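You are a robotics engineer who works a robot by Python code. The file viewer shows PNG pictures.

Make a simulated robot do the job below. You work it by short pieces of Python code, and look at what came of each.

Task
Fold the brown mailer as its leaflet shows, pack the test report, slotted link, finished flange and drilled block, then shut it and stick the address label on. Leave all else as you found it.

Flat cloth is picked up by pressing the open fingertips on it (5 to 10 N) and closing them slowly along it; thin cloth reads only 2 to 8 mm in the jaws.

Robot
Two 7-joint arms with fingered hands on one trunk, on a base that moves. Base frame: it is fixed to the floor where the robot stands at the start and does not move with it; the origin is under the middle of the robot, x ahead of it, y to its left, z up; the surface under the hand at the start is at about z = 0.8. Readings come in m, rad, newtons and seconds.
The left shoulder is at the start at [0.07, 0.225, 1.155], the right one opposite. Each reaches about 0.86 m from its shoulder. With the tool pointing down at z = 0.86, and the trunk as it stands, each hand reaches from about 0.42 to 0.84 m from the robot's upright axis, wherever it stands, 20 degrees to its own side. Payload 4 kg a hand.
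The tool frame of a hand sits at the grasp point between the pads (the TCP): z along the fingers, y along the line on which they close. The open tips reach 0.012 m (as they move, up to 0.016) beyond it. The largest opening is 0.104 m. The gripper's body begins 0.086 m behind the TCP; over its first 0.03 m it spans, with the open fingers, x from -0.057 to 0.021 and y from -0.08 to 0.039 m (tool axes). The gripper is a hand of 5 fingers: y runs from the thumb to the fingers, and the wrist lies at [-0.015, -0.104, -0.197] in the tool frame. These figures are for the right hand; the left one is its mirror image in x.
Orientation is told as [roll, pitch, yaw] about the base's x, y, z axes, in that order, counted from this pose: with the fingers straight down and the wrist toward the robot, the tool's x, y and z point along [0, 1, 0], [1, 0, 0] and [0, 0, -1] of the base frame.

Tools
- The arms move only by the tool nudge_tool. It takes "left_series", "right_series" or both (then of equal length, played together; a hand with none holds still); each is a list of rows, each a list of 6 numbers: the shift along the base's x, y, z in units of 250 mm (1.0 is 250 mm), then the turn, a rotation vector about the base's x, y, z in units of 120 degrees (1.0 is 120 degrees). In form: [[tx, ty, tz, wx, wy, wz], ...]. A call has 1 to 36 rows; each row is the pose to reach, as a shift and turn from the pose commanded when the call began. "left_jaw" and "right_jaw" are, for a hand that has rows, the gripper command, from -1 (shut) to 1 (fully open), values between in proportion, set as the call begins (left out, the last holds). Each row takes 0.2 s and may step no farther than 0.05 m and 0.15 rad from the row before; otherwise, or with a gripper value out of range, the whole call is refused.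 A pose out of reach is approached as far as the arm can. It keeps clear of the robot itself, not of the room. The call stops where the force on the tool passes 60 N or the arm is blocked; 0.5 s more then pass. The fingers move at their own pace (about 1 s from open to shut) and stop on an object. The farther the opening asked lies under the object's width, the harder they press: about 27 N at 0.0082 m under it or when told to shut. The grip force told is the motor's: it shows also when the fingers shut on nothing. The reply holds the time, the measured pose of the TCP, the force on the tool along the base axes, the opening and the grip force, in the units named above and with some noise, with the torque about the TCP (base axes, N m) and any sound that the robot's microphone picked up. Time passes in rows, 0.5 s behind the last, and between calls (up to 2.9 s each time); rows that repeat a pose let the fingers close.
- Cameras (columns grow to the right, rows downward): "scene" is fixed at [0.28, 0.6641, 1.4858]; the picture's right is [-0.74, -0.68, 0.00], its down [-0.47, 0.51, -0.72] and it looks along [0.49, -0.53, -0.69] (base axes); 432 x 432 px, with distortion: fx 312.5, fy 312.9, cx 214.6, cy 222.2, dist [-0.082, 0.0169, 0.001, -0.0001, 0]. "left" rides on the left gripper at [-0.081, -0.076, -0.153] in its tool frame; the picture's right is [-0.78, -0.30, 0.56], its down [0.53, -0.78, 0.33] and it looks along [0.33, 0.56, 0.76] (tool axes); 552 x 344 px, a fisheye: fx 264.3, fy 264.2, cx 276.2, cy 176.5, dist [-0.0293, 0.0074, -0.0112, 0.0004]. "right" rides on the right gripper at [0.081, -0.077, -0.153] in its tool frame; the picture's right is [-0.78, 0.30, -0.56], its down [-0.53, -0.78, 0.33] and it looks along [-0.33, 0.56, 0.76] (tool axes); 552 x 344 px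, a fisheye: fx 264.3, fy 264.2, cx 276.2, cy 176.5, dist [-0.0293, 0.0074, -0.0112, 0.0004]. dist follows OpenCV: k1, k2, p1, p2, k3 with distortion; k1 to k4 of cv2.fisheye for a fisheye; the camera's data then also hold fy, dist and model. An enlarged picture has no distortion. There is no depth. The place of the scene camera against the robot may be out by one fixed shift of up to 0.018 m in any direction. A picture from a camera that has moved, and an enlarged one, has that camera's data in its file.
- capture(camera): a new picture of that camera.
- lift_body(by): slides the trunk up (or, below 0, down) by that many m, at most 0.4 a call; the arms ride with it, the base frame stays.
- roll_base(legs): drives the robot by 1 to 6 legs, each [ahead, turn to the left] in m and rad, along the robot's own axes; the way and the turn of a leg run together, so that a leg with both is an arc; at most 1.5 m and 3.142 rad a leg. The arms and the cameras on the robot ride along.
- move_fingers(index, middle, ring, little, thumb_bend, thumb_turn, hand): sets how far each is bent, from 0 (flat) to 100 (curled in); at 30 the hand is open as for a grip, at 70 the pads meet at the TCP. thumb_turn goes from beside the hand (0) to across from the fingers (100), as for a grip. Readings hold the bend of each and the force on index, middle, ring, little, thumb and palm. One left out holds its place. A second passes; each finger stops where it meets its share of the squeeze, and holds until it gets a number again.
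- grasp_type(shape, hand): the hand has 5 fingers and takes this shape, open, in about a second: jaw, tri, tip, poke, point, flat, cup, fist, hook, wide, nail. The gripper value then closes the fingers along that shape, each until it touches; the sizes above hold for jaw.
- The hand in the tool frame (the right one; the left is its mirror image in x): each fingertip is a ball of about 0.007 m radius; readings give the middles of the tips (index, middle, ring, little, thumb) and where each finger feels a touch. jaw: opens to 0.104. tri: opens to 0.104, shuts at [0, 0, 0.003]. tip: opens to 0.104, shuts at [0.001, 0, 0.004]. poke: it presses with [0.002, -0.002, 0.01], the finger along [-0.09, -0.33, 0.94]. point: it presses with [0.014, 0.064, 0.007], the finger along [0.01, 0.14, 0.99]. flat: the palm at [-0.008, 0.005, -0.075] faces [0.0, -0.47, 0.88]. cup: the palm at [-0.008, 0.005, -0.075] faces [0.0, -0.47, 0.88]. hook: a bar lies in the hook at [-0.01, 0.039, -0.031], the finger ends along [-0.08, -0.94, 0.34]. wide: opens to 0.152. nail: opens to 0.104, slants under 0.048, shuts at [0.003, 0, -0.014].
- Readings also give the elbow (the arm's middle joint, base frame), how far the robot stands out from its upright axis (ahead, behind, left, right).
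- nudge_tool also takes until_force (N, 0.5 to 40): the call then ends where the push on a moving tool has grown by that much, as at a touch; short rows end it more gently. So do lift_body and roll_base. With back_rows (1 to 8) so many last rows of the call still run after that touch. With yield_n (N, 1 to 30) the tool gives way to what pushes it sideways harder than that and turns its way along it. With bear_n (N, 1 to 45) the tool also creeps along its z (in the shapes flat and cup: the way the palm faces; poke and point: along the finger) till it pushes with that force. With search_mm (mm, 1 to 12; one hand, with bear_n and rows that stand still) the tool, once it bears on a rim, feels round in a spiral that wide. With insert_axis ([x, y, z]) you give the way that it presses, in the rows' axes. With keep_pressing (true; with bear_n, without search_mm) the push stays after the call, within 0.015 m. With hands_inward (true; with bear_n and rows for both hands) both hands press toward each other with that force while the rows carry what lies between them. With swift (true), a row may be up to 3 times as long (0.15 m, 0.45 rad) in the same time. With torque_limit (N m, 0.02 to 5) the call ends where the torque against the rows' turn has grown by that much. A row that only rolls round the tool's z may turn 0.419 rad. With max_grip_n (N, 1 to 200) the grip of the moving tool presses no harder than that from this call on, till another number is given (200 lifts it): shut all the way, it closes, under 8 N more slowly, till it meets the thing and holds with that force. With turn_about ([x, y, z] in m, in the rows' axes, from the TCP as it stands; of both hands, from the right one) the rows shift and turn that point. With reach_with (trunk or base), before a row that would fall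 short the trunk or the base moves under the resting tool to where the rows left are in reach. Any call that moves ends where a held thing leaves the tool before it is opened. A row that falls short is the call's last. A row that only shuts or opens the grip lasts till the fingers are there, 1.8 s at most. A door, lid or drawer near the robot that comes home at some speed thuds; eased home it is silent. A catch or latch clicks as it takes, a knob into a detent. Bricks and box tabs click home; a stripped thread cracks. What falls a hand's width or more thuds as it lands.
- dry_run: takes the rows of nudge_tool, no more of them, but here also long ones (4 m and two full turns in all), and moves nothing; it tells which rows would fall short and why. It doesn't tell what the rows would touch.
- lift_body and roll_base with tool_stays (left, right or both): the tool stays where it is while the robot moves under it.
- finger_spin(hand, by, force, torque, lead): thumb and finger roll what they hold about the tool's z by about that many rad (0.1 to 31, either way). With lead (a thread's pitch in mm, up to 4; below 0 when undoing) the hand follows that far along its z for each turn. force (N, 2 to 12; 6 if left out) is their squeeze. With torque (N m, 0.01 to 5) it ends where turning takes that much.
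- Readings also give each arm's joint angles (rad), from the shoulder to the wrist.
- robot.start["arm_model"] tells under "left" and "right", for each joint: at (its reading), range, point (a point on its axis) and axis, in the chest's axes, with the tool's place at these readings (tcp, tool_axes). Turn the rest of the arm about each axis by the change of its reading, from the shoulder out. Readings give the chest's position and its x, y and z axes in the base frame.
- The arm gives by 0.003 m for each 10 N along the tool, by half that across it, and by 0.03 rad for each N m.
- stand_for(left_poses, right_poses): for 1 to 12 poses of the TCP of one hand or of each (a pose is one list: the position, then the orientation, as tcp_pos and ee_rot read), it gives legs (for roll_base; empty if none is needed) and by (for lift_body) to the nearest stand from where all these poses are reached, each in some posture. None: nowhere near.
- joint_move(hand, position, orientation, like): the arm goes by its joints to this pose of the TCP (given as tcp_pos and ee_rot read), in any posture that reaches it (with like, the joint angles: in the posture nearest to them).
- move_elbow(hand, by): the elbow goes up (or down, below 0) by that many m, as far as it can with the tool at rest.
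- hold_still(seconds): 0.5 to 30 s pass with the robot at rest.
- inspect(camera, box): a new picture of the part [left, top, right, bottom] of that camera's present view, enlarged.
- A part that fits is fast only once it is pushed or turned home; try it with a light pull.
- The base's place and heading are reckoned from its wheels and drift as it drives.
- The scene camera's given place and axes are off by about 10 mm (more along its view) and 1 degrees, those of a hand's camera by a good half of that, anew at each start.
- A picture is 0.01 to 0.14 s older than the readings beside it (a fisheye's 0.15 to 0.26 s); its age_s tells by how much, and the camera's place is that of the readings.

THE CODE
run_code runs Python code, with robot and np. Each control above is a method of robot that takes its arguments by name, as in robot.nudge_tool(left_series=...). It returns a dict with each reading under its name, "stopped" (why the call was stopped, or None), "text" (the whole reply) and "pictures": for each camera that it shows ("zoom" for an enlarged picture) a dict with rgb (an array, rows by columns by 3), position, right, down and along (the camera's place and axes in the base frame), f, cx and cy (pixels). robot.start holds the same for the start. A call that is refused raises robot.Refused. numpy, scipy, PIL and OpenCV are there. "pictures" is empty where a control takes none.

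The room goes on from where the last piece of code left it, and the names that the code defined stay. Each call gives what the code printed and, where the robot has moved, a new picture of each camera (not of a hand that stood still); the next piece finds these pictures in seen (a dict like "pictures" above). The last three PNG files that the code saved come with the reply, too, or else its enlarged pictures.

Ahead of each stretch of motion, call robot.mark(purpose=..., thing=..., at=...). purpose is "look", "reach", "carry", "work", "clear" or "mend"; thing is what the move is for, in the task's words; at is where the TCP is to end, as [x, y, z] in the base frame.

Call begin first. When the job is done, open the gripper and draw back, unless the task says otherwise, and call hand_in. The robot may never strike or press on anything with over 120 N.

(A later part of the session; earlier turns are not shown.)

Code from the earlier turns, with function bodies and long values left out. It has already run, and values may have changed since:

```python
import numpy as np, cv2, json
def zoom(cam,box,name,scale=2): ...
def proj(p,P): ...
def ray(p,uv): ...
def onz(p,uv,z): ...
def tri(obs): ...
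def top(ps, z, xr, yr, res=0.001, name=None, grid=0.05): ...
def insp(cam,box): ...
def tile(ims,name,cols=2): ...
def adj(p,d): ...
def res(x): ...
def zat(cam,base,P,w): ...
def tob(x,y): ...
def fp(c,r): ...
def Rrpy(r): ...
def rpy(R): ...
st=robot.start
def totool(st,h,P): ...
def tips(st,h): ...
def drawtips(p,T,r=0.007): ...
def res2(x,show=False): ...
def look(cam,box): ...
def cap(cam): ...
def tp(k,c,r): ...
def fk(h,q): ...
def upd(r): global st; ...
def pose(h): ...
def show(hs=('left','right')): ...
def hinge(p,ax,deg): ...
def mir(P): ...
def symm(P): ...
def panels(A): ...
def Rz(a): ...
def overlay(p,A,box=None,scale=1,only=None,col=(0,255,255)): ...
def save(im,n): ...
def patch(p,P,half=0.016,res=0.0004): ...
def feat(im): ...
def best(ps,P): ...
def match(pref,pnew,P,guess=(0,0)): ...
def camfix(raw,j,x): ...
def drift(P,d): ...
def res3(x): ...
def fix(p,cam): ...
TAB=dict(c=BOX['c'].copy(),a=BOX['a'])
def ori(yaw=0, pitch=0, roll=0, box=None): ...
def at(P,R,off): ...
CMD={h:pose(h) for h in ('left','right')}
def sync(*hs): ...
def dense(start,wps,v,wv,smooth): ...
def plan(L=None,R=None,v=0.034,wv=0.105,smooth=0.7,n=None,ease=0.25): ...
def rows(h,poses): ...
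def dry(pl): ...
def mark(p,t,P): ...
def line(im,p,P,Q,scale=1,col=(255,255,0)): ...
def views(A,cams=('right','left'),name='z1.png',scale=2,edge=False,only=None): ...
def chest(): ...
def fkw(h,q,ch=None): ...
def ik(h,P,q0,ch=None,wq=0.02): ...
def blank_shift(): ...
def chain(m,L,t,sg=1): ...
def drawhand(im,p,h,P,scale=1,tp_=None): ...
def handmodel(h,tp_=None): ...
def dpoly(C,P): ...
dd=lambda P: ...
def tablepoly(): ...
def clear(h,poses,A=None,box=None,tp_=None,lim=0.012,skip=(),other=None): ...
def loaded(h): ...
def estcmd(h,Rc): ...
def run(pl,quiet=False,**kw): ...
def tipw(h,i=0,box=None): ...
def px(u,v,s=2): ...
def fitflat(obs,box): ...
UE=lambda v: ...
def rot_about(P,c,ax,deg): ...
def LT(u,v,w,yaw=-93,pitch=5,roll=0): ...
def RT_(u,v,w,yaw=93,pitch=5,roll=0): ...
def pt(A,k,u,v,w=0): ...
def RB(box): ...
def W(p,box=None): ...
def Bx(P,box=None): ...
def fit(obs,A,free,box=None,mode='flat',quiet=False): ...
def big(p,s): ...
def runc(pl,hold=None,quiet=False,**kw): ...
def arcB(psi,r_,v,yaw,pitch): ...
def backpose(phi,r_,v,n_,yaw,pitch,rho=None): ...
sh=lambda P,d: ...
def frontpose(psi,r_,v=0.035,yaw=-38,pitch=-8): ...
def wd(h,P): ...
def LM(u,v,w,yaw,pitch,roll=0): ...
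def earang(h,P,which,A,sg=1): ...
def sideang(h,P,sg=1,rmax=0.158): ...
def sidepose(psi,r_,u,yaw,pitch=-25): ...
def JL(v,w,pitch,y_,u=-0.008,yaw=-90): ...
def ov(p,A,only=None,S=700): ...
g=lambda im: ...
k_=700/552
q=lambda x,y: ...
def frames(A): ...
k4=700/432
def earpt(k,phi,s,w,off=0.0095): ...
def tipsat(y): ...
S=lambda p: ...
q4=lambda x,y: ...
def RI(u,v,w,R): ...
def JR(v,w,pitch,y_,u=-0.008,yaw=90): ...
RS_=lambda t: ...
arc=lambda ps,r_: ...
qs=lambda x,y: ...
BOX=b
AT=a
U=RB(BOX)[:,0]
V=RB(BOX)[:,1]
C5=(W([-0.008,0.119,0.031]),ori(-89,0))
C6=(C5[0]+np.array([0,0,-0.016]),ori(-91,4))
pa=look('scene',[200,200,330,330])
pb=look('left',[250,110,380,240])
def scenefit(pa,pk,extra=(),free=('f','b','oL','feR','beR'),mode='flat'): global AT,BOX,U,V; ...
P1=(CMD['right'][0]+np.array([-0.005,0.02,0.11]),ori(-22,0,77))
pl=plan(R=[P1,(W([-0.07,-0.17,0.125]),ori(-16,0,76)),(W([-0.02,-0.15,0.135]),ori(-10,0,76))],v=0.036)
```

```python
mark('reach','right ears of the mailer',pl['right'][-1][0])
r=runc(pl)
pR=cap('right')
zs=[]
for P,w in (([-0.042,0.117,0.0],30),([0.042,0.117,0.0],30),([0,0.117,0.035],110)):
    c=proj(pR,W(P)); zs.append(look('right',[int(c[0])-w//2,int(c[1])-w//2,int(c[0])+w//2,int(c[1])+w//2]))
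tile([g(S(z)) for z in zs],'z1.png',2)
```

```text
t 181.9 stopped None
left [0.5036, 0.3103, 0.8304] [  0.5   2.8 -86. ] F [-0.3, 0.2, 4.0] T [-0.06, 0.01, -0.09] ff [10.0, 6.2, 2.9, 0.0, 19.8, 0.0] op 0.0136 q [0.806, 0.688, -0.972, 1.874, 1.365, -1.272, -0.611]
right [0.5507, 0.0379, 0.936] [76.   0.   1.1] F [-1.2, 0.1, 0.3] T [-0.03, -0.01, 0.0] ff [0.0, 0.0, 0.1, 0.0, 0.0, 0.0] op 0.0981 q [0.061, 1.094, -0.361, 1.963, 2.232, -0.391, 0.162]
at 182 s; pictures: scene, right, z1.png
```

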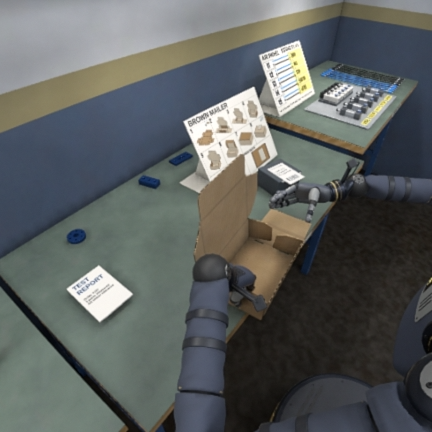

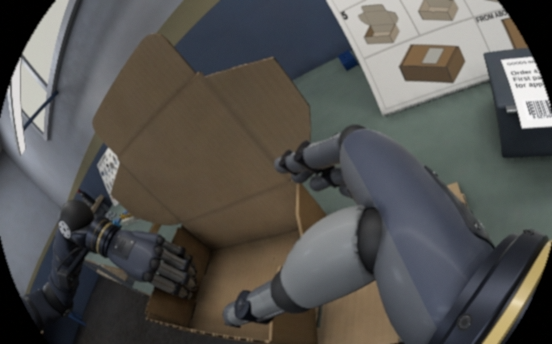

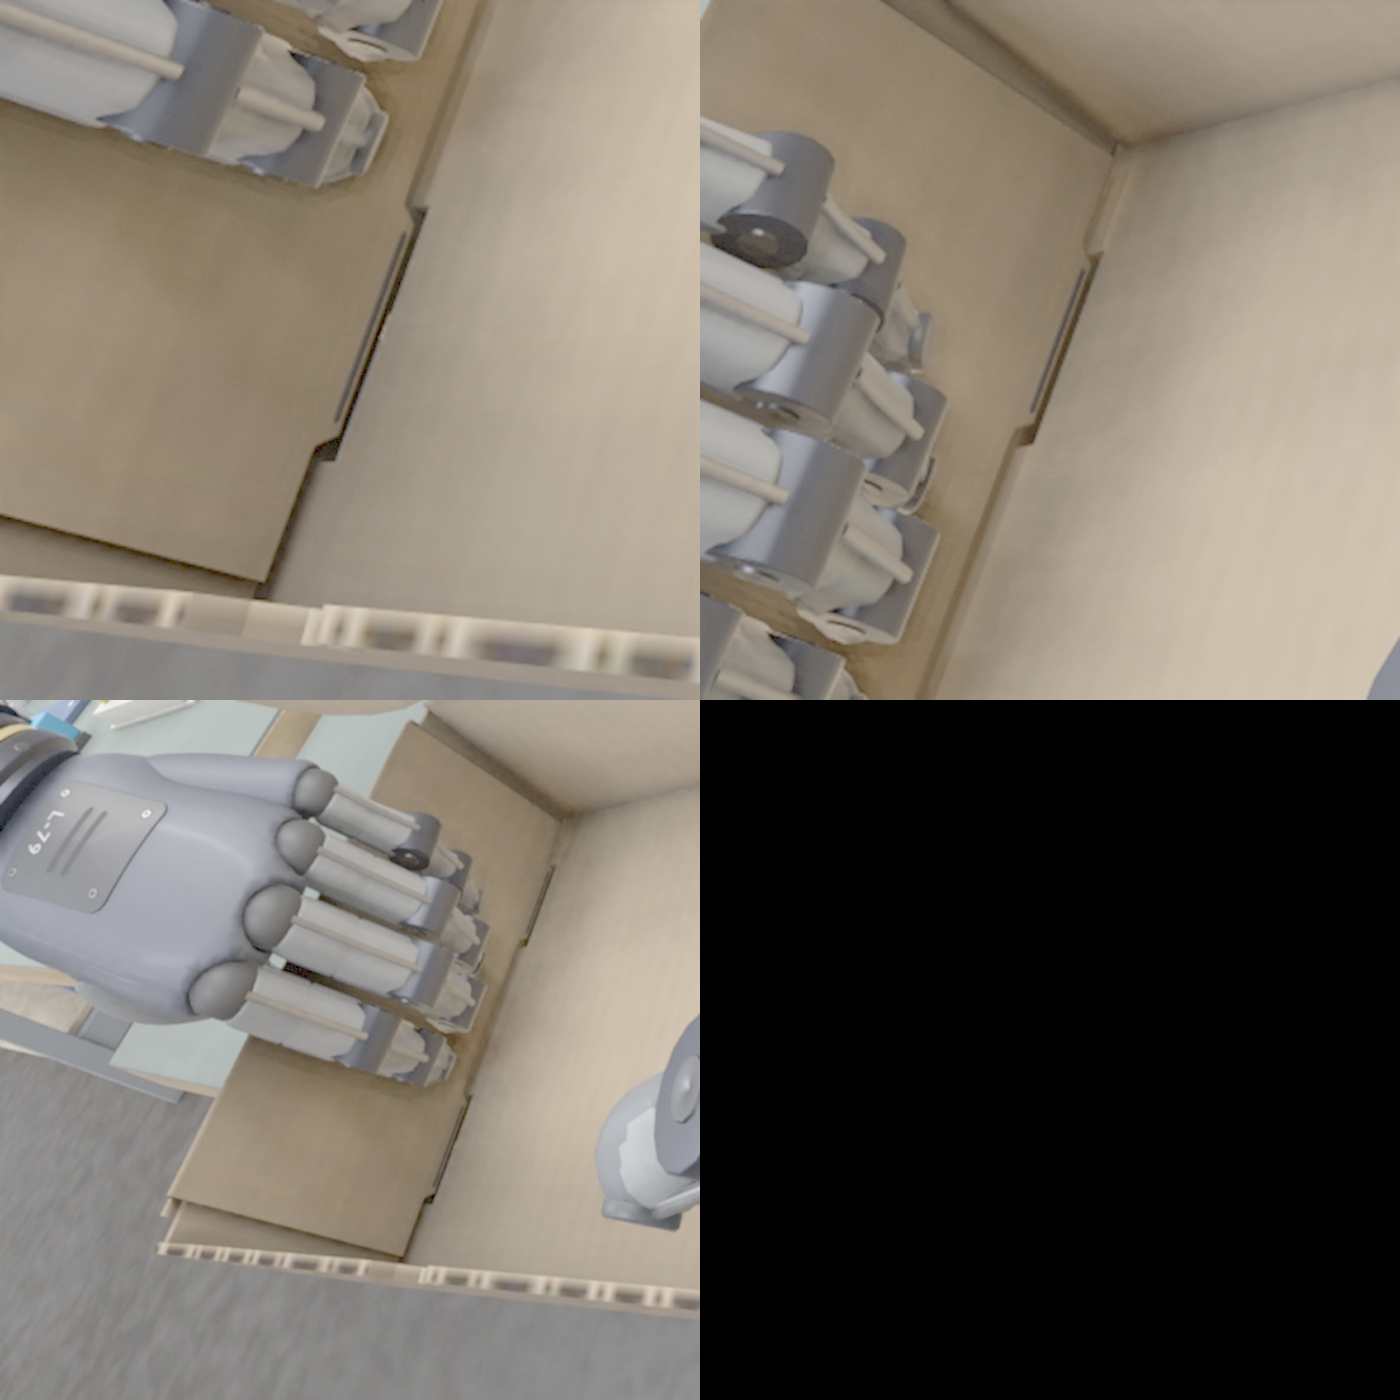

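```python
r=upd(robot.grasp_type(shape='tip',hand='right'))
for k,u_ in (('feR',-1),('beR',1)):
    print(k,[pt(AT,k,u_*P[0],-P[1],-0.001).round(4).tolist() for P in ((0.156,0.121),(0.1517,0.170),(0.1395,0.195))])
RS=ori(-9,0,86)
S0=(W([-0.001,-0.1185,0.098]),RS); S1=(W([-0.001,-0.1185,0.077]),RS)
T=np.array(st['right_fingertips']); T[0,1]=0.047; T[4,1]=-0.047
print(Bx(S1[0]+T@RS.T).round(4))
pl=plan(R=[S0,S1],v=0.014); print(len(pl['right']),clear('right',pl['right'],AT,tp_=T,lim=0.02))
d=dry(pl)
```

```text
feR [[-0.0865, -0.122, 0.0757], [-0.0383, -0.1122, 0.0757], [-0.0128, -0.1072, 0.0657]]
beR [[0.0874, -0.122, 0.0756], [0.0386, -0.1287, 0.076], [0.0128, -0.1321, 0.0662]]
[[ 0.0457 -0.1242  0.0779]
 [-0.0109 -0.1616  0.0713]
 [-0.0157 -0.1685  0.0546]
 [-0.0201 -0.1755  0.0444]
 [-0.0471 -0.1089  0.0763]]
6 {'beR': (np.float64(-3.9), 'index3', 5), 'feR': (np.float64(-5.6), 'thumb3', 5)}
DRY every row is in reach
right fingertips at the last pose, as now bent (base frame): [[0.621, 0.078, 0.879], [0.561, 0.029, 0.872], [0.558, 0.022, 0.856], [0.555, 0.014, 0.846], [0.503, 0.074, 0.878]]
at 183 s; pictures: scene
```

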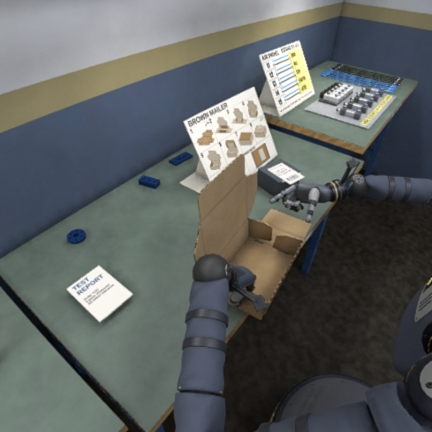

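```python
S0=(W([-0.001,-0.117,0.098]),RS); S1=(W([-0.001,-0.117,0.077]),RS)
pl=plan(R=[S0,S1],v=0.014)
mark('reach','right ears of the mailer',S1[0])
r=runc(pl,right_jaw=0.58,quiet=True); print(st['right_ft_force'],st['right_finger forces'],st['right_touch'],st['right_opening'])
LU=(W([-0.014,0.118,0.112]),ori(-84,0))
pl=plan(L=[(W([-0.013,0.113,0.036]),ori(-90,2)),(W([-0.014,0.112,0.07]),ori(-87,0)),LU],n=6)
print(clear('left',pl['left'],AT,tp_=tipsat(0.037),lim=0.012,skip=('iL',)))
mark('mend','left inner wall of the mailer',LU[0])
r=runc(pl,hold={'right':S1},left_jaw=0.25)
pR=cap('right'); c=proj(pR,W([0,0.117,0.04])); z=look('right',[int(c[0])-70,int(c[1])-70,int(c[0])+70,int(c[1])+70])
pa=look('scene',[200,200,330,330]); pb=look('left',[250,130,380,260])
tile([S(pa),g(S(pb)),g(S(z))],'z1.png',2)
```

```text
right off by [-0.0002  0.0002  0.0034] 0.002
[0.2, 0.0, 7.1] [4.7, 0.0, 0.0, 0.0, 2.9, 0.0] [[-0.0021, 0.0438, -0.0003], None, None, None, [-0.0024, -0.0481, -0.0033]] 0.0891
{}
left off by [-0.0001 -0.0009 -0.0773] 0.141
right off by [ 0.0009 -0.0001  0.0039] 0.005
NOTE ['stopped in row 4 (right hand): the held thing left the tool; the commanded pose is now the measured one']
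right off by [-0.0028  0.0001  0.0039] 0.009
t 187.8 stopped None
left [0.5046, 0.3035, 0.9155] [  0.1   0.  -73. ] F [0.4, 0.3, 0.7] T [-0.02, -0.02, -0.01] ff [0.1, 0.0, 0.0, 0.1, 0.0, 0.0] op 0.0644 q [0.892, 0.712, -0.874, 2.021, 1.347, -1.33, -0.251]
right [0.5603, 0.0756, 0.8825] [85.9 -0.5  2.2] F [-3.4, -2.5, 15.0] T [-0.15, -0.16, -0.05] ff [10.0, 1.1, 0.1, 0.1, 6.1, 0.0] op 0.0804 q [0.045, 0.754, -0.344, 1.749, 2.283, -0.543, -0.07]
Traceback (most recent call last):
  File "code124", line 10, in <module>
    pR=cap('right'); c=proj(pR,W([0,0.117,0.04])); z=look('right',[int(c[0])-70,int(c[1])-70,int(c[0])+70,int(c[1])+70])
                                                     ~~~~^^^^^^^^^^^^^^^^^^^^^^^^^^^^^^^^^^^^^^^^^^^^^^^^^^^^^^^^^^^^^^^
  File "code13", line 11, in look
    def look(cam,box): return fix(insp(cam,box),cam)
                                  ~~~~^^^^^^^^^
  File "code3", line 54, in insp
    def insp(cam,box): return robot.inspect(camera=cam,box=box)['pictures']['zoom']
                              ~~~~~~~~~~~~~^^^^^^^^^^^^^^^^^^^^
Refused: 354 is not a number from 0 to 344
at 188 s; pictures: scene, right, left
```

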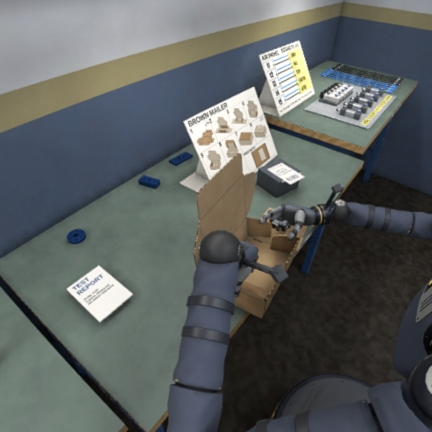

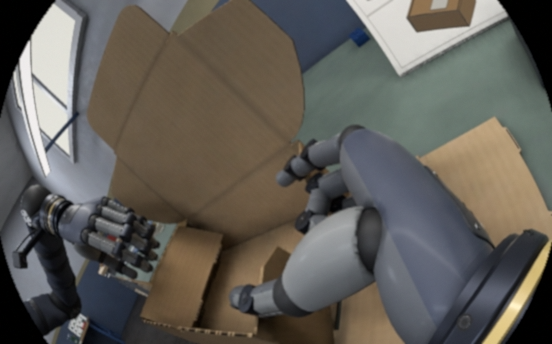

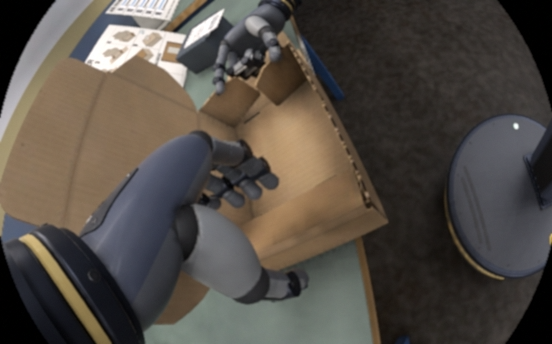

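```python
def zc(cam,P,w,base=None):
    base=base or cap(cam); c=proj(base,P); H,W_=base['rgb'].shape[:2]
    x=int(min(max(c[0]-w/2,0),W_-w)); y=int(min(max(c[1]-w/2,0),H-w)); return look(cam,[x,y,x+w,y+w])
print(Bx(tips(st,'left')).round(4))
r=upd(robot.grasp_type(shape='tri',hand='left')); show(); print(st['left_fingertips'],st['left_bend'],st['right_touch'])
z=zc('right',W([0,0.117,0.06]),170)
pa=look('scene',[200,200,330,330]); pb=look('left',[180,110,400,330]); p4=look('scene',[225,190,325,290])
tile([S(pa),g(S(pb)),g(S(z)),S(p4)],'z1.png',2)
```

```text
[[-0.0161  0.0772  0.1098]
 [ 0.0005  0.0796  0.1108]
 [ 0.0162  0.0814  0.1143]
 [ 0.0323  0.0803  0.1262]
 [-0.0193  0.1585  0.111 ]]
t 188.8 stopped None
left [0.5044, 0.3034, 0.9157] [  0.1   0.  -72.9] F [0.1, -0.1, 0.2] T [0.01, 0.04, -0.01] ff [0.0, 0.0, 0.1, 0.0, 0.0, 0.0] op 0.1017 q [0.892, 0.712, -0.874, 2.021, 1.347, -1.33, -0.25]
right [0.5602, 0.0755, 0.8828] [85.8 -0.6  2. ] F [-3.2, -1.5, 16.3] T [-0.18, -0.19, -0.1] ff [9.2, 1.7, 0.0, 0.0, 6.1, 0.1] op 0.0864 q [0.045, 0.756, -0.344, 1.751, 2.283, -0.539, -0.068]
[[-0.0084, 0.0579, 0.0027], [0.0091, 0.0592, 0.0038], [0.0255, -0.0076, -0.0506], [0.0365, -0.0079, -0.0556], [0.0004, -0.0588, 0.0013]] [31.0, 30.0, 92.0, 92.0, 33.0, 98.0] [[-0.0053, 0.0513, -0.0088], [-0.015, 0.0292, -0.022], None, None, [-0.0059, -0.0501, -0.0079]]
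at 189 s; pictures: scene, right, left, z1.png
```

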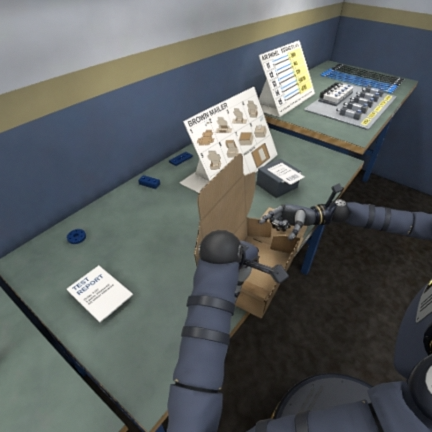

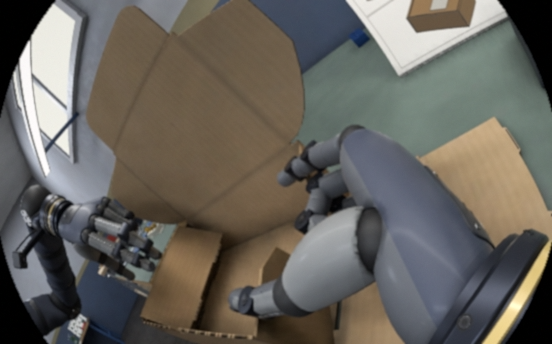

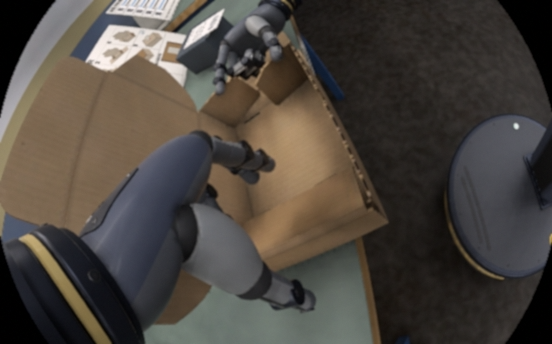

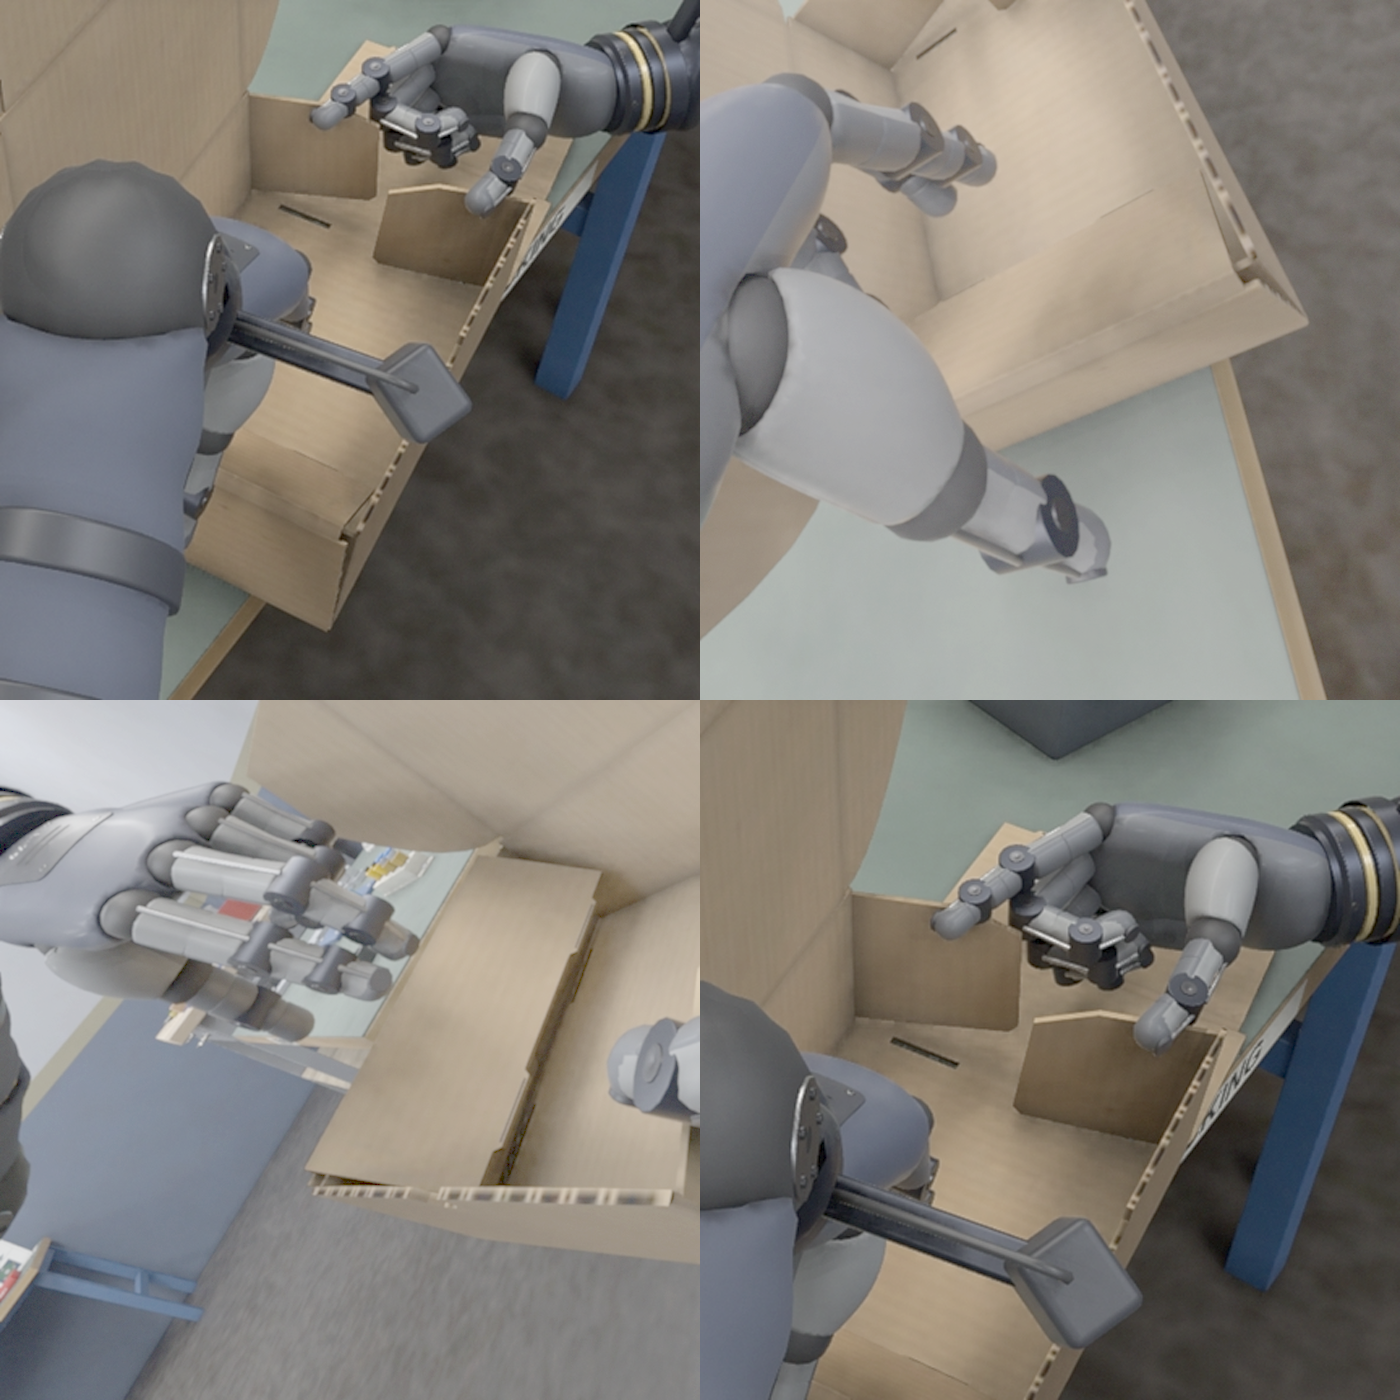

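```python
scenefit(pa,dict(bbr=(251,187),sRf=(304,216),ftr=(531,203),oLb=(331,628),btr=(248,93),beR=(374,197),feR=(376,259)),[(pb,q(608,322),'oL',-0.08,0.1253),(pb,q(556,283),'oL',-0.08,0.202),(pb,q(249,44) if False else q(237,42),'base',0.042,-0.117),(pb,q(501,171),'iL',-0.0735,0.2842),(z,q(601,172),'iL',0.0735,0.2842),(z,q(305,468),'iL',-0.0765,0.209),(z,q(500,143),'b',0.157,0.121),(z,q(313,492),'f',-0.157,0.121),(p4,q(853-700,891-700) if False else ((853-700+.5)/k4-.5,(891-700+.5)/k4-.5),'b',0.157,-0.121)],free=('f','b','oL','iL','feR','beR'))
C,r_,nm=handmodel('left')
for n_ in ('ring1','ring2','ring3','little2'):
    m=[i for i,x in enumerate(nm) if x==n_]; print(n_,C[m].round(4).tolist(),r_[m].round(4))
C,r_,nm=handmodel('right')
for n_ in ('middle1','middle2','ring2'):
    m=[i for i,x in enumerate(nm) if x==n_]; print(n_,C[m].round(4).tolist(),r_[m].round(4))
im=big(p4,k4); drawhand(im,p4,'right',pose('right'),k4); im2=big(z,k_); drawhand(im2,z,'left',pose('left'),k_); tile([im,g(im2)],'z1.png',2)
```

```text
res mm [1.2 0.9 3.2 2.1 1.9 0.4 0.2 1.5 3.2 3.  1.6 2.5 5.2 1.3 1.2 1.6]
{'b': 84.1, 'lid': -4.0, 'dL': 27.5, 'beL': 90.0, 'f': 89.2, 'feL': 90.0, 'oL': 86.2, 'iL': 131.1, 'feR': 105.8, 'beR': 75.0} shift [ 0.0037 -0.003   0.    ] turn 1.5 [0. 0.]
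edge [-0.031, -0.048, -0.065, -0.085] yaw 7.7
ring1 [[0.027, 0.021, -0.089], [0.0268, 0.0229, -0.0792], [0.0267, 0.0247, -0.0693], [0.0265, 0.0266, -0.0595], [0.0264, 0.0284, -0.0497], [0.0262, 0.0303, -0.0399]] [0.0105 0.0103 0.0101 0.0099 0.0097 0.0095]
ring2 [[0.0262, 0.0303, -0.0399], [0.0261, 0.0207, -0.0383], [0.0259, 0.0112, -0.0367], [0.0258, 0.0016, -0.0352]] [0.0095 0.0092 0.0088 0.0085]
ring3 [[0.0258, 0.0016, -0.0352], [0.0257, -0.0014, -0.0403], [0.0256, -0.0045, -0.0455], [0.0255, -0.0076, -0.0506]] [0.008  0.0077 0.0073 0.007 ]
little2 [[0.0416, 0.0244, -0.0479], [0.0407, 0.0174, -0.0458], [0.0397, 0.0104, -0.0437], [0.0388, 0.0034, -0.0416]] [0.0095 0.0092 0.0088 0.0085]
middle1 [[-0.008, 0.027, -0.088], [-0.0081, 0.0288, -0.0773], [-0.0083, 0.0305, -0.0667], [-0.0084, 0.0323, -0.056], [-0.0085, 0.0341, -0.0454], [-0.0087, 0.0358, -0.0347]] [0.0105 0.0103 0.0101 0.0099 0.0097 0.0095]
middle2 [[-0.0087, 0.0358, -0.0347], [-0.0088, 0.0259, -0.0331], [-0.0089, 0.0161, -0.0316], [-0.0091, 0.0062, -0.03]] [0.0095 0.0092 0.0088 0.0085]
ring2 [[-0.0266, 0.0278, -0.0395], [-0.0265, 0.0182, -0.0391], [-0.0264, 0.0085, -0.0388], [-0.0263, -0.0012, -0.0384]] [0.0095 0.0092 0.0088 0.0085]
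at 189 s; pictures: z1.png
```

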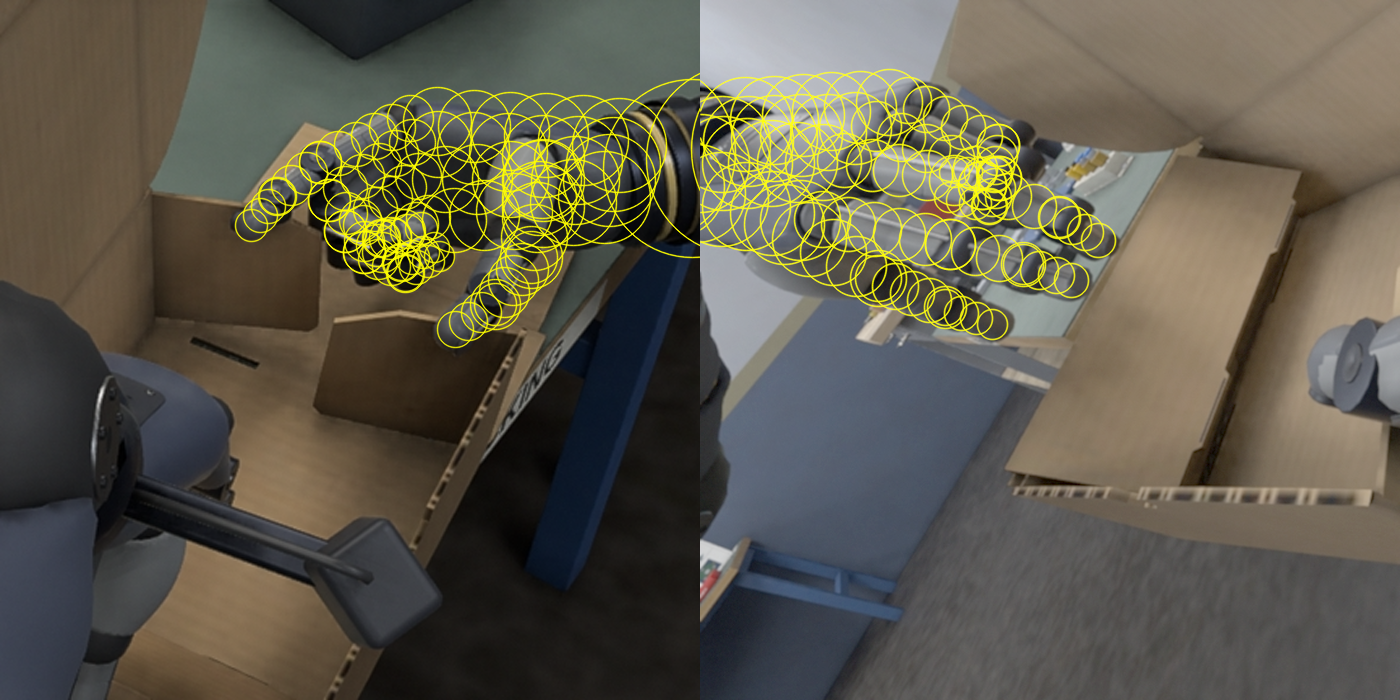

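```python
D1=(W([-0.012,0.126,0.062]),ori(-90,0))
pl=plan(L=[D1],n=4)
Tt=np.array(st['left_fingertips']); Tt[:2,1]=0.037; Tt[4,1]=-0.037
print(clear('left',pl['left'],dict(AT,b=90),tp_=Tt,lim=0.012))
mark('work','left inner wall of the mailer',D1[0])
r=runc(pl,left_jaw=0.25,quiet=True); print(st['left_ft_force'],st['left_finger forces'],st['left_opening'],st['right_ft_force'],st['right_opening'])
S2=sh(S1,-0.002*U+np.array([0,0,-0.002]))
r=runc({'left':[D1]*7,'right':plan(R=[S2],n=2)['right']+[S2]*5},left_jaw=-1,right_jaw=0.05,max_grip_n=12)
print(Bx(tips(st,'left')).round(4),st['left_touch'],st['right_touch'])
def tabs():
    pR=cap('right'); return [g(S(zc('right',W(P),w,pR))) for P,w in (([-0.042,0.117,0.0],30),([0.042,0.117,0.0],30),([0,0.117,0.05],130))]
pa=look('scene',[200,200,330,330])
tile(tabs()+[S(pa)],'z1.png',2)
```

```text
{'iL': (np.float64(-2.9), 'middle3', 3), 'sL': (np.float64(8.8), 'ring2', 3)}
[-0.1, -0.1, 0.4] [0.3, 0.3, 0.1, 0.0, 0.0, 0.0] 0.0649 [-4.3, -2.3, 15.4] 0.0822
t 192.9 stopped None
left [0.5061, 0.3081, 0.8622] [  0.    0.1 -77.6] F [-0.2, -1.7, 0.1] T [-0.03, -0.02, -0.01] ff [0.2, 0.1, 0.0, 0.0, 0.0, 0.1] op 0.0422 q [0.806, 0.714, -0.911, 1.943, 1.346, -1.255, -0.435]
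right [0.5599, 0.075, 0.8768] [85.8  0.2  1.9] F [-2.3, -0.4, 9.3] T [-0.11, 0.03, -0.09] ff [4.2, 3.4, 0.1, 0.0, 5.2, 0.0] op 0.0468 q [0.037, 0.754, -0.344, 1.749, 2.283, -0.541, -0.068]
[[-0.022   0.0871  0.0564]
 [-0.0039  0.0869  0.057 ]
 [ 0.0116  0.1318  0.1158]
 [ 0.0233  0.1338  0.122 ]
 [-0.0129  0.1422  0.0579]] [[-0.0097, 0.0356, 0.0088], [0.009, 0.0342, 0.0078], None, None, None] [[-0.0046, 0.0407, -0.0127], [-0.0117, 0.0302, -0.0221], None, None, [-0.0013, -0.034, -0.0056]]
at 194 s; pictures: scene, right, left, z1.png
```

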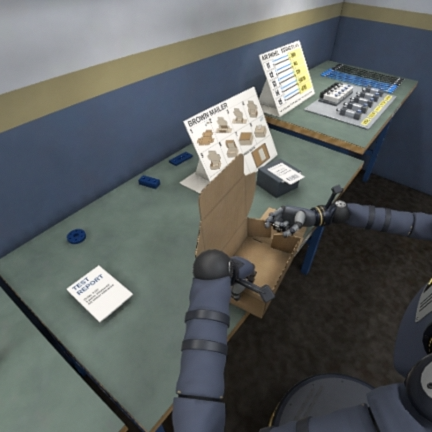

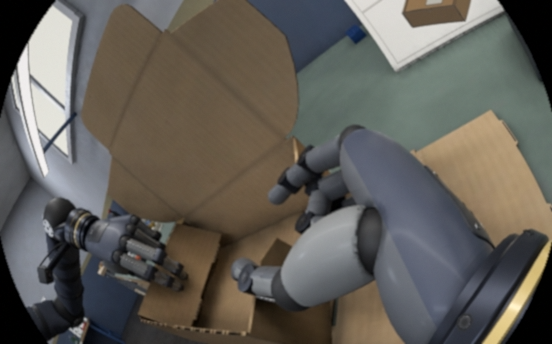

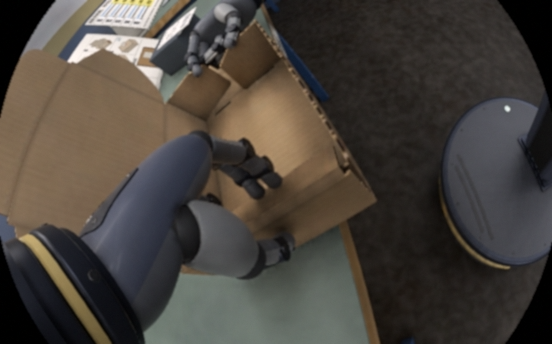

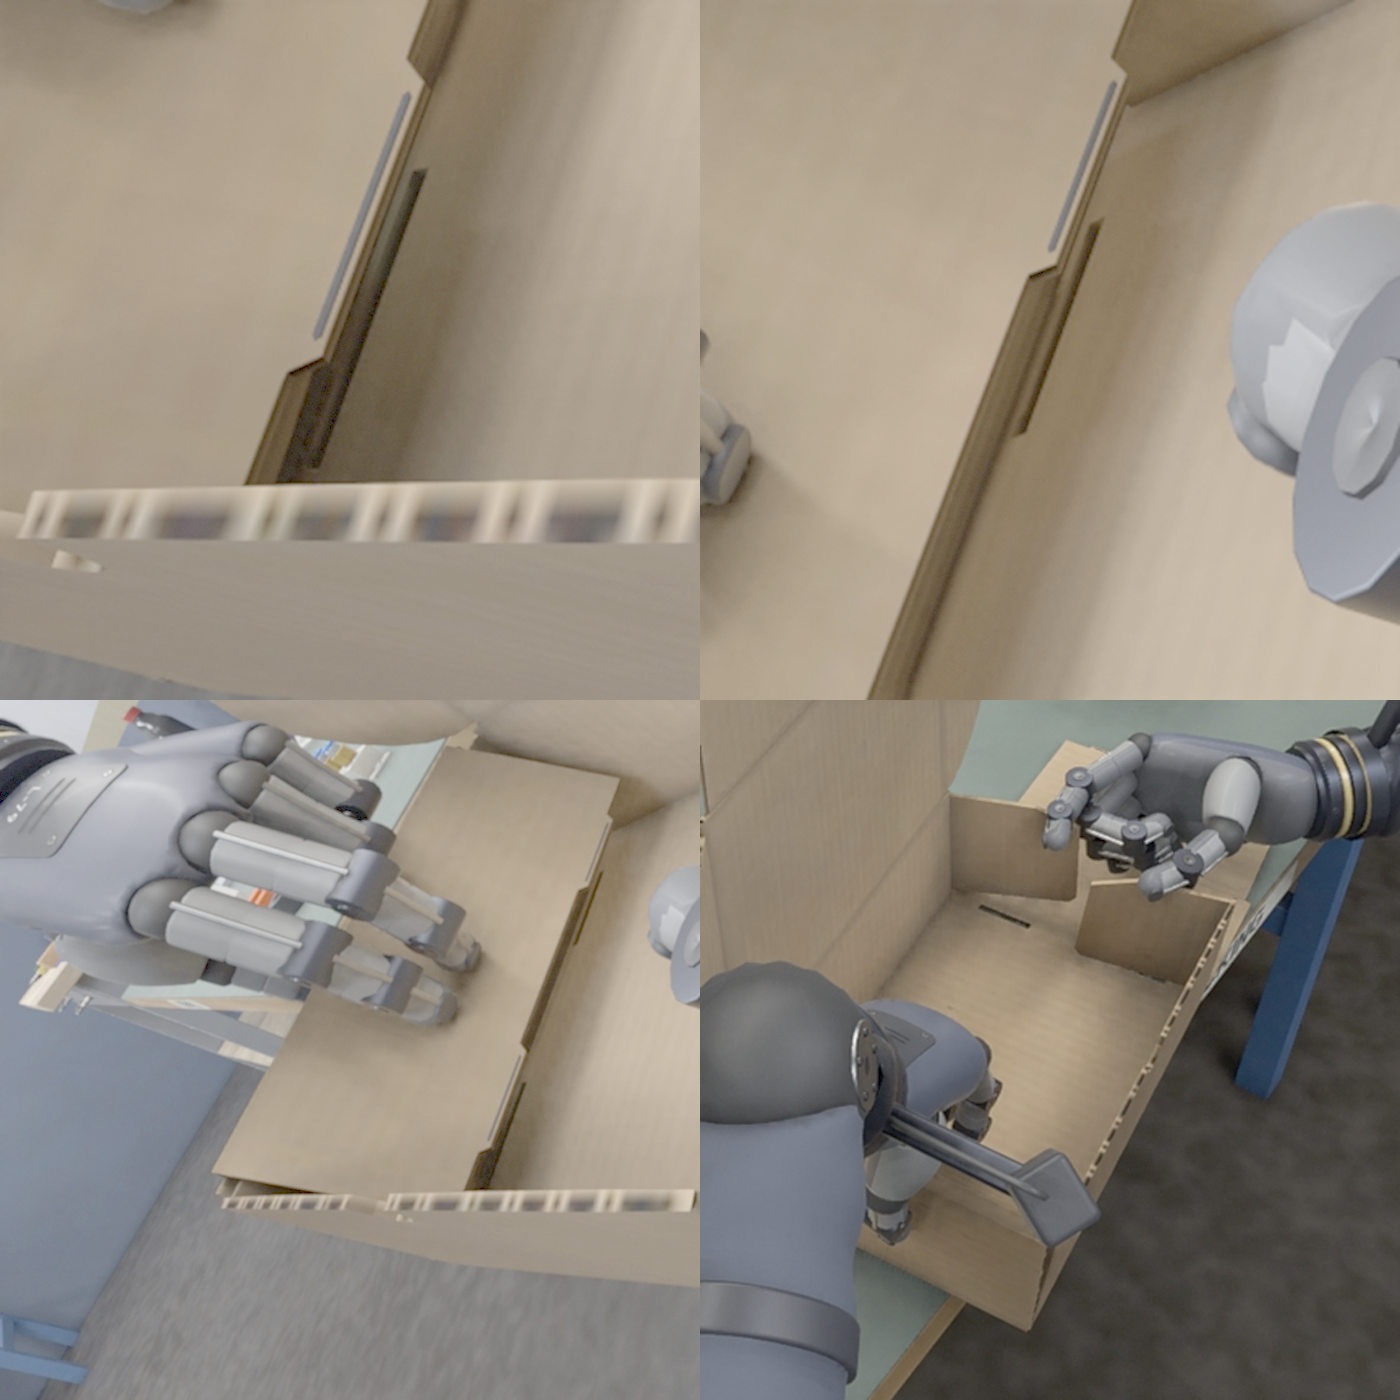

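```python
S3=(S2[0]-0.007*U+np.array([0,0,-0.002]),ori(-6,3,86))
print(Bx(S3[0]+np.array(st['right_fingertips'])@S3[1].T).round(4)[[0,4]])
D2=sh(D1,-0.002*V)
r=runc({'left':[D2]*6,'right':plan(R=[S3],n=2)['right']+[S3]*4},right_jaw=-0.25)
print(Bx(tips(st,'left')).round(4),st['left_touch'],st['right_touch'])
pa=look('scene',[200,200,330,330])
tile(tabs()+[S(pa)],'z1.png',2)
```

```text
[[ 0.0131 -0.1126  0.0715]
 [-0.0471 -0.1076  0.0794]]
NOTE ['stopped in row 4 (right hand): the held thing left the tool; the commanded pose is now the measured one']
left off by [-0.0027  0.0012 -0.0014] 0.004
t 196.2 stopped None
left [0.5046, 0.3079, 0.8622] [ -0.1   0.1 -77.6] F [-1.0, 3.6, -1.0] T [-0.05, 0.02, 0.03] ff [3.6, 2.1, 0.0, 0.0, 9.8, 0.0] op 0.022 q [0.806, 0.714, -0.911, 1.948, 1.342, -1.257, -0.426]
right [0.554, 0.0731, 0.8764] [85.9  3.3  5.7] F [-0.7, -2.2, 13.1] T [-0.17, 0.64, -0.34] ff [0.0, 9.0, 0.0, 0.1, 16.2, 0.0] op 0.0376 q [0.077, 0.794, -0.377, 1.728, 2.288, -0.606, -0.003]
[[-0.0229  0.0966  0.0564]
 [-0.0055  0.0969  0.0576]
 [ 0.0098  0.1296  0.1255]
 [ 0.0235  0.1316  0.1302]
 [-0.0145  0.1305  0.0586]] [[-0.0079, 0.0248, 0.0062], [0.0083, 0.0254, 0.0058], None, None, [0.0003, 0.0011, 0.0024]] [None, [-0.0107, 0.0391, -0.0266], None, None, [-0.003, -0.0286, -0.0054]]
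at 196 s; pictures: scene, right, left, z1.png
```

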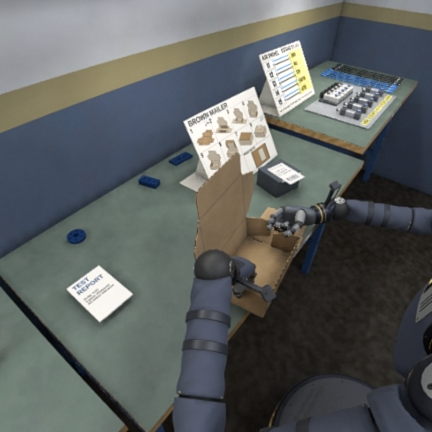

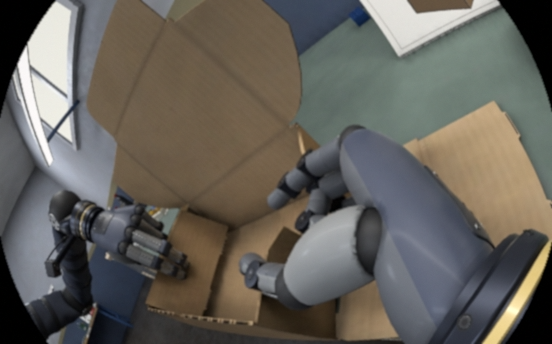

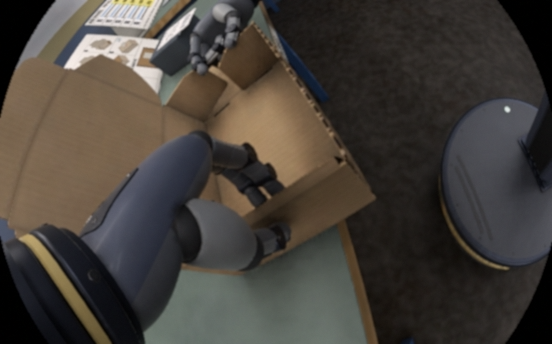

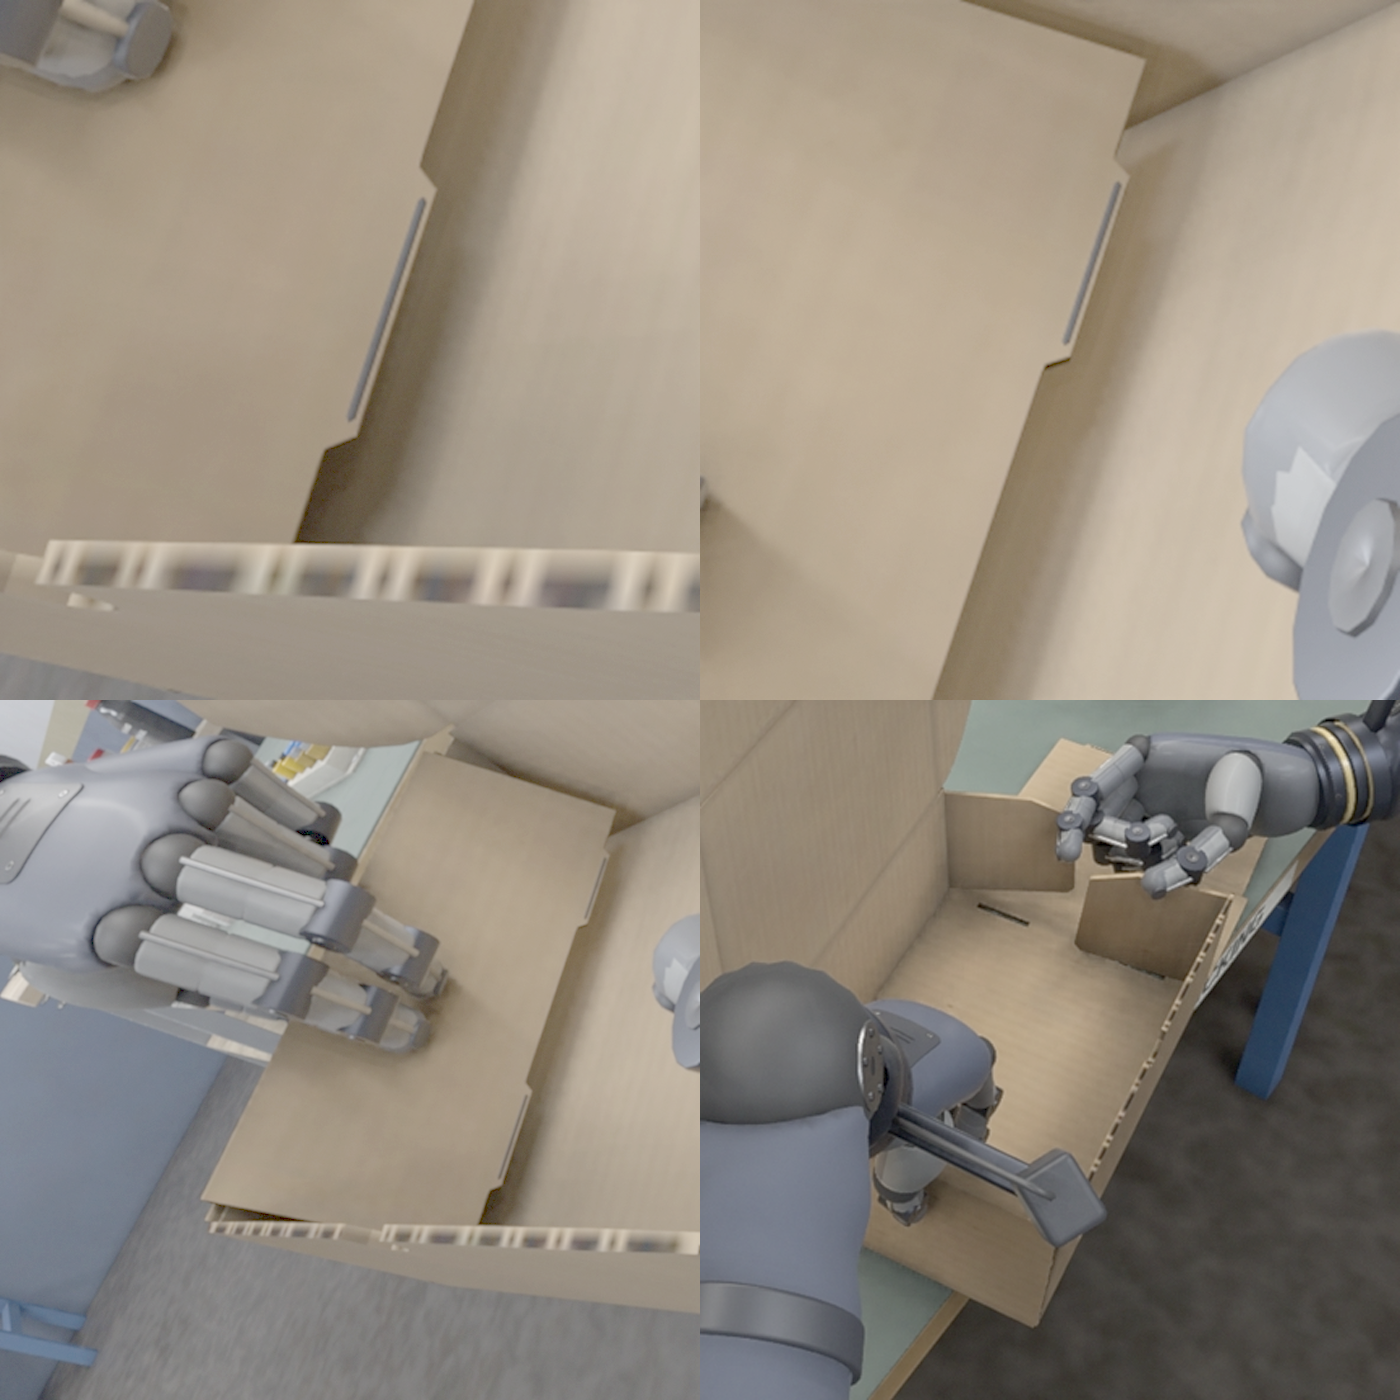

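```python
o=lambda x,y:(x-700,y-700)
scenefit(pa,dict(bbr=o(949,888),sRf=o(1004,915),ftr=o(1232,897),oLb=o(1034,1328),btr=o(945,792),beR=o(1072,890),feR=o(1076,945),iRf=o(1057,739)),[],free=('f','b','feR','beR'))
print(Bx(tips(st,'left')).round(4)); print(Bx(tips(st,'right')).round(4))
IXo=np.array([0.0006,0.047,0.004]); THo=np.array([0.0002,-0.049,0.002])
Ra_=ori(4,8,86); Rb_=ori(3,0,86)
Y0=(CMD['right'][0]+np.array([0,0,0.026])-0.004*V,ori(-2,5,86))
Y1=at(W([0.049,-0.125,0.098]),Ra_,IXo); Y2=at(W([0.049,-0.125,0.079]),Ra_,IXo)
Y3=at(W([0.048,-0.103,0.078]),ori(3,6,86),IXo); Y4=at(W([0.046,-0.101,0.0765]),Rb_,IXo)
for P in (Y0,Y1,Y2,Y3,Y4): print(Bx(P[0]+P[1]@IXo).round(4),Bx(P[0]+P[1]@THo).round(4),Bx(P[0]+P[1]@np.array([-0.009,0.03,-0.022])).round(4),{k:(float(v[0]),v[1]) for k,v in clear('right',[P],dict(AT,beR=78,feR=101,f=84,b=84),lim=0.015,skip=('beR','feR')).items()})
dry(plan(R=[Y0,Y1,Y2,Y3,Y4],v=0.012))
```

```text
res mm [1.4 1.1 1.4 1.3 1.5 0.2 0.4 1.4]
{'b': 84.4, 'lid': -4.0, 'dL': 27.5, 'beL': 90.0, 'f': 88.6, 'feL': 90.0, 'oL': 86.2, 'iL': 131.1, 'feR': 99.1, 'beR': 71.2} shift [ 0.0002 -0.0007  0.    ] turn 1.0 [0. 0.]
edge [-0.028, -0.047, -0.066, -0.089] yaw 8.7
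[[-0.0214  0.0976  0.0564]
 [-0.004   0.0977  0.0576]
 [ 0.0118  0.1301  0.1255]
 [ 0.0256  0.1319  0.1302]
 [-0.0125  0.1314  0.0586]]
[[ 0.0085 -0.1136  0.0726]
 [-0.0296 -0.1599  0.0695]
 [-0.0354 -0.1684  0.0544]
 [-0.0375 -0.1749  0.0438]
 [-0.0434 -0.1067  0.0775]]
[ 0.0283 -0.1145  0.0952] [-0.0674 -0.1132  0.1033] [ 0.0097 -0.1404  0.089 ] {}
[ 0.049 -0.125  0.098] [-0.0457 -0.1337  0.1111] [ 0.033  -0.1528  0.0927] {}
[ 0.049 -0.125  0.079] [-0.0457 -0.1337  0.0921] [ 0.033  -0.1528  0.0737] {}
[ 0.048 -0.103  0.078] [-0.0473 -0.11    0.0878] [ 0.0317 -0.1305  0.0721] {}
[ 0.046  -0.101   0.0765] [-0.0498 -0.108   0.0762] [ 0.0304 -0.1285  0.0687] {}
DRY every row is in reach
right fingertips at the last pose, as now bent (base frame): [[0.595, 0.094, 0.875], [0.58, 0.036, 0.87], [0.579, 0.025, 0.854], [0.581, 0.02, 0.844], [0.545, 0.079, 0.877]]
at 196 s; pictures: scene
```

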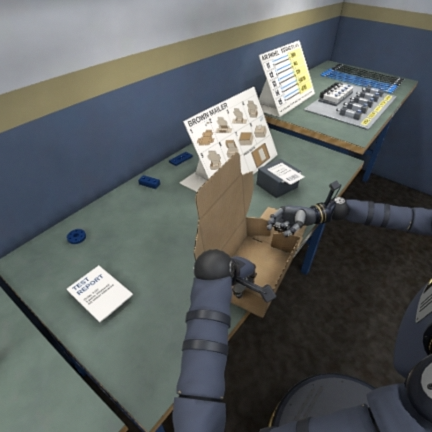

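```python
mark('mend','back right ear of the mailer',Y4[0])
pl=plan(R=[Y0,Y1,Y2,Y3,Y4],v=0.011,smooth=0.35,ease=0.1); n=len(pl['right']); print(n)
D3=(W([-0.012,0.126,0.062]),ori(-90,0))
pl['left']=plan(L=[D3],n=2)['left']+[D3]*(n-2)
r=runc(pl,left_jaw=-0.1,right_jaw=0.6)
print(Bx(tips(st,'right')).round(4)[[0,4]],st['right_touch'])
pa=look('scene',[200,200,330,330]); p4=look('scene',[225,190,325,290])
tile([S(pa),S(p4),tabs()[2]],'z1.png',2)
```

```text
10
t 198.7 stopped None
left [0.5035, 0.3069, 0.8634] [  0.1  -0.1 -76.6] F [0.5, -1.8, 0.1] T [0.0, 0.0, 0.0] ff [0.0, 1.0, 0.1, 0.0, 0.1, 0.0] op 0.0512 q [0.801, 0.717, -0.909, 1.963, 1.328, -1.25, -0.401]
right [0.5691, 0.0833, 0.8791] [86.  -0.6 16.4] F [-0.6, -0.9, 11.5] T [-0.04, -0.01, 0.01] ff [5.8, 0.0, 0.0, 0.1, 5.6, 0.1] op 0.0838 q [0.258, 0.698, -0.419, 1.515, 2.293, -0.887, -0.084]
[[ 0.0459 -0.1005  0.0789]
 [-0.0506 -0.1062  0.0827]] [[-0.003, 0.0489, -0.0026], None, None, None, [-0.0004, -0.0492, -0.0036]]
at 200 s; pictures: scene, right, left, z1.png
```

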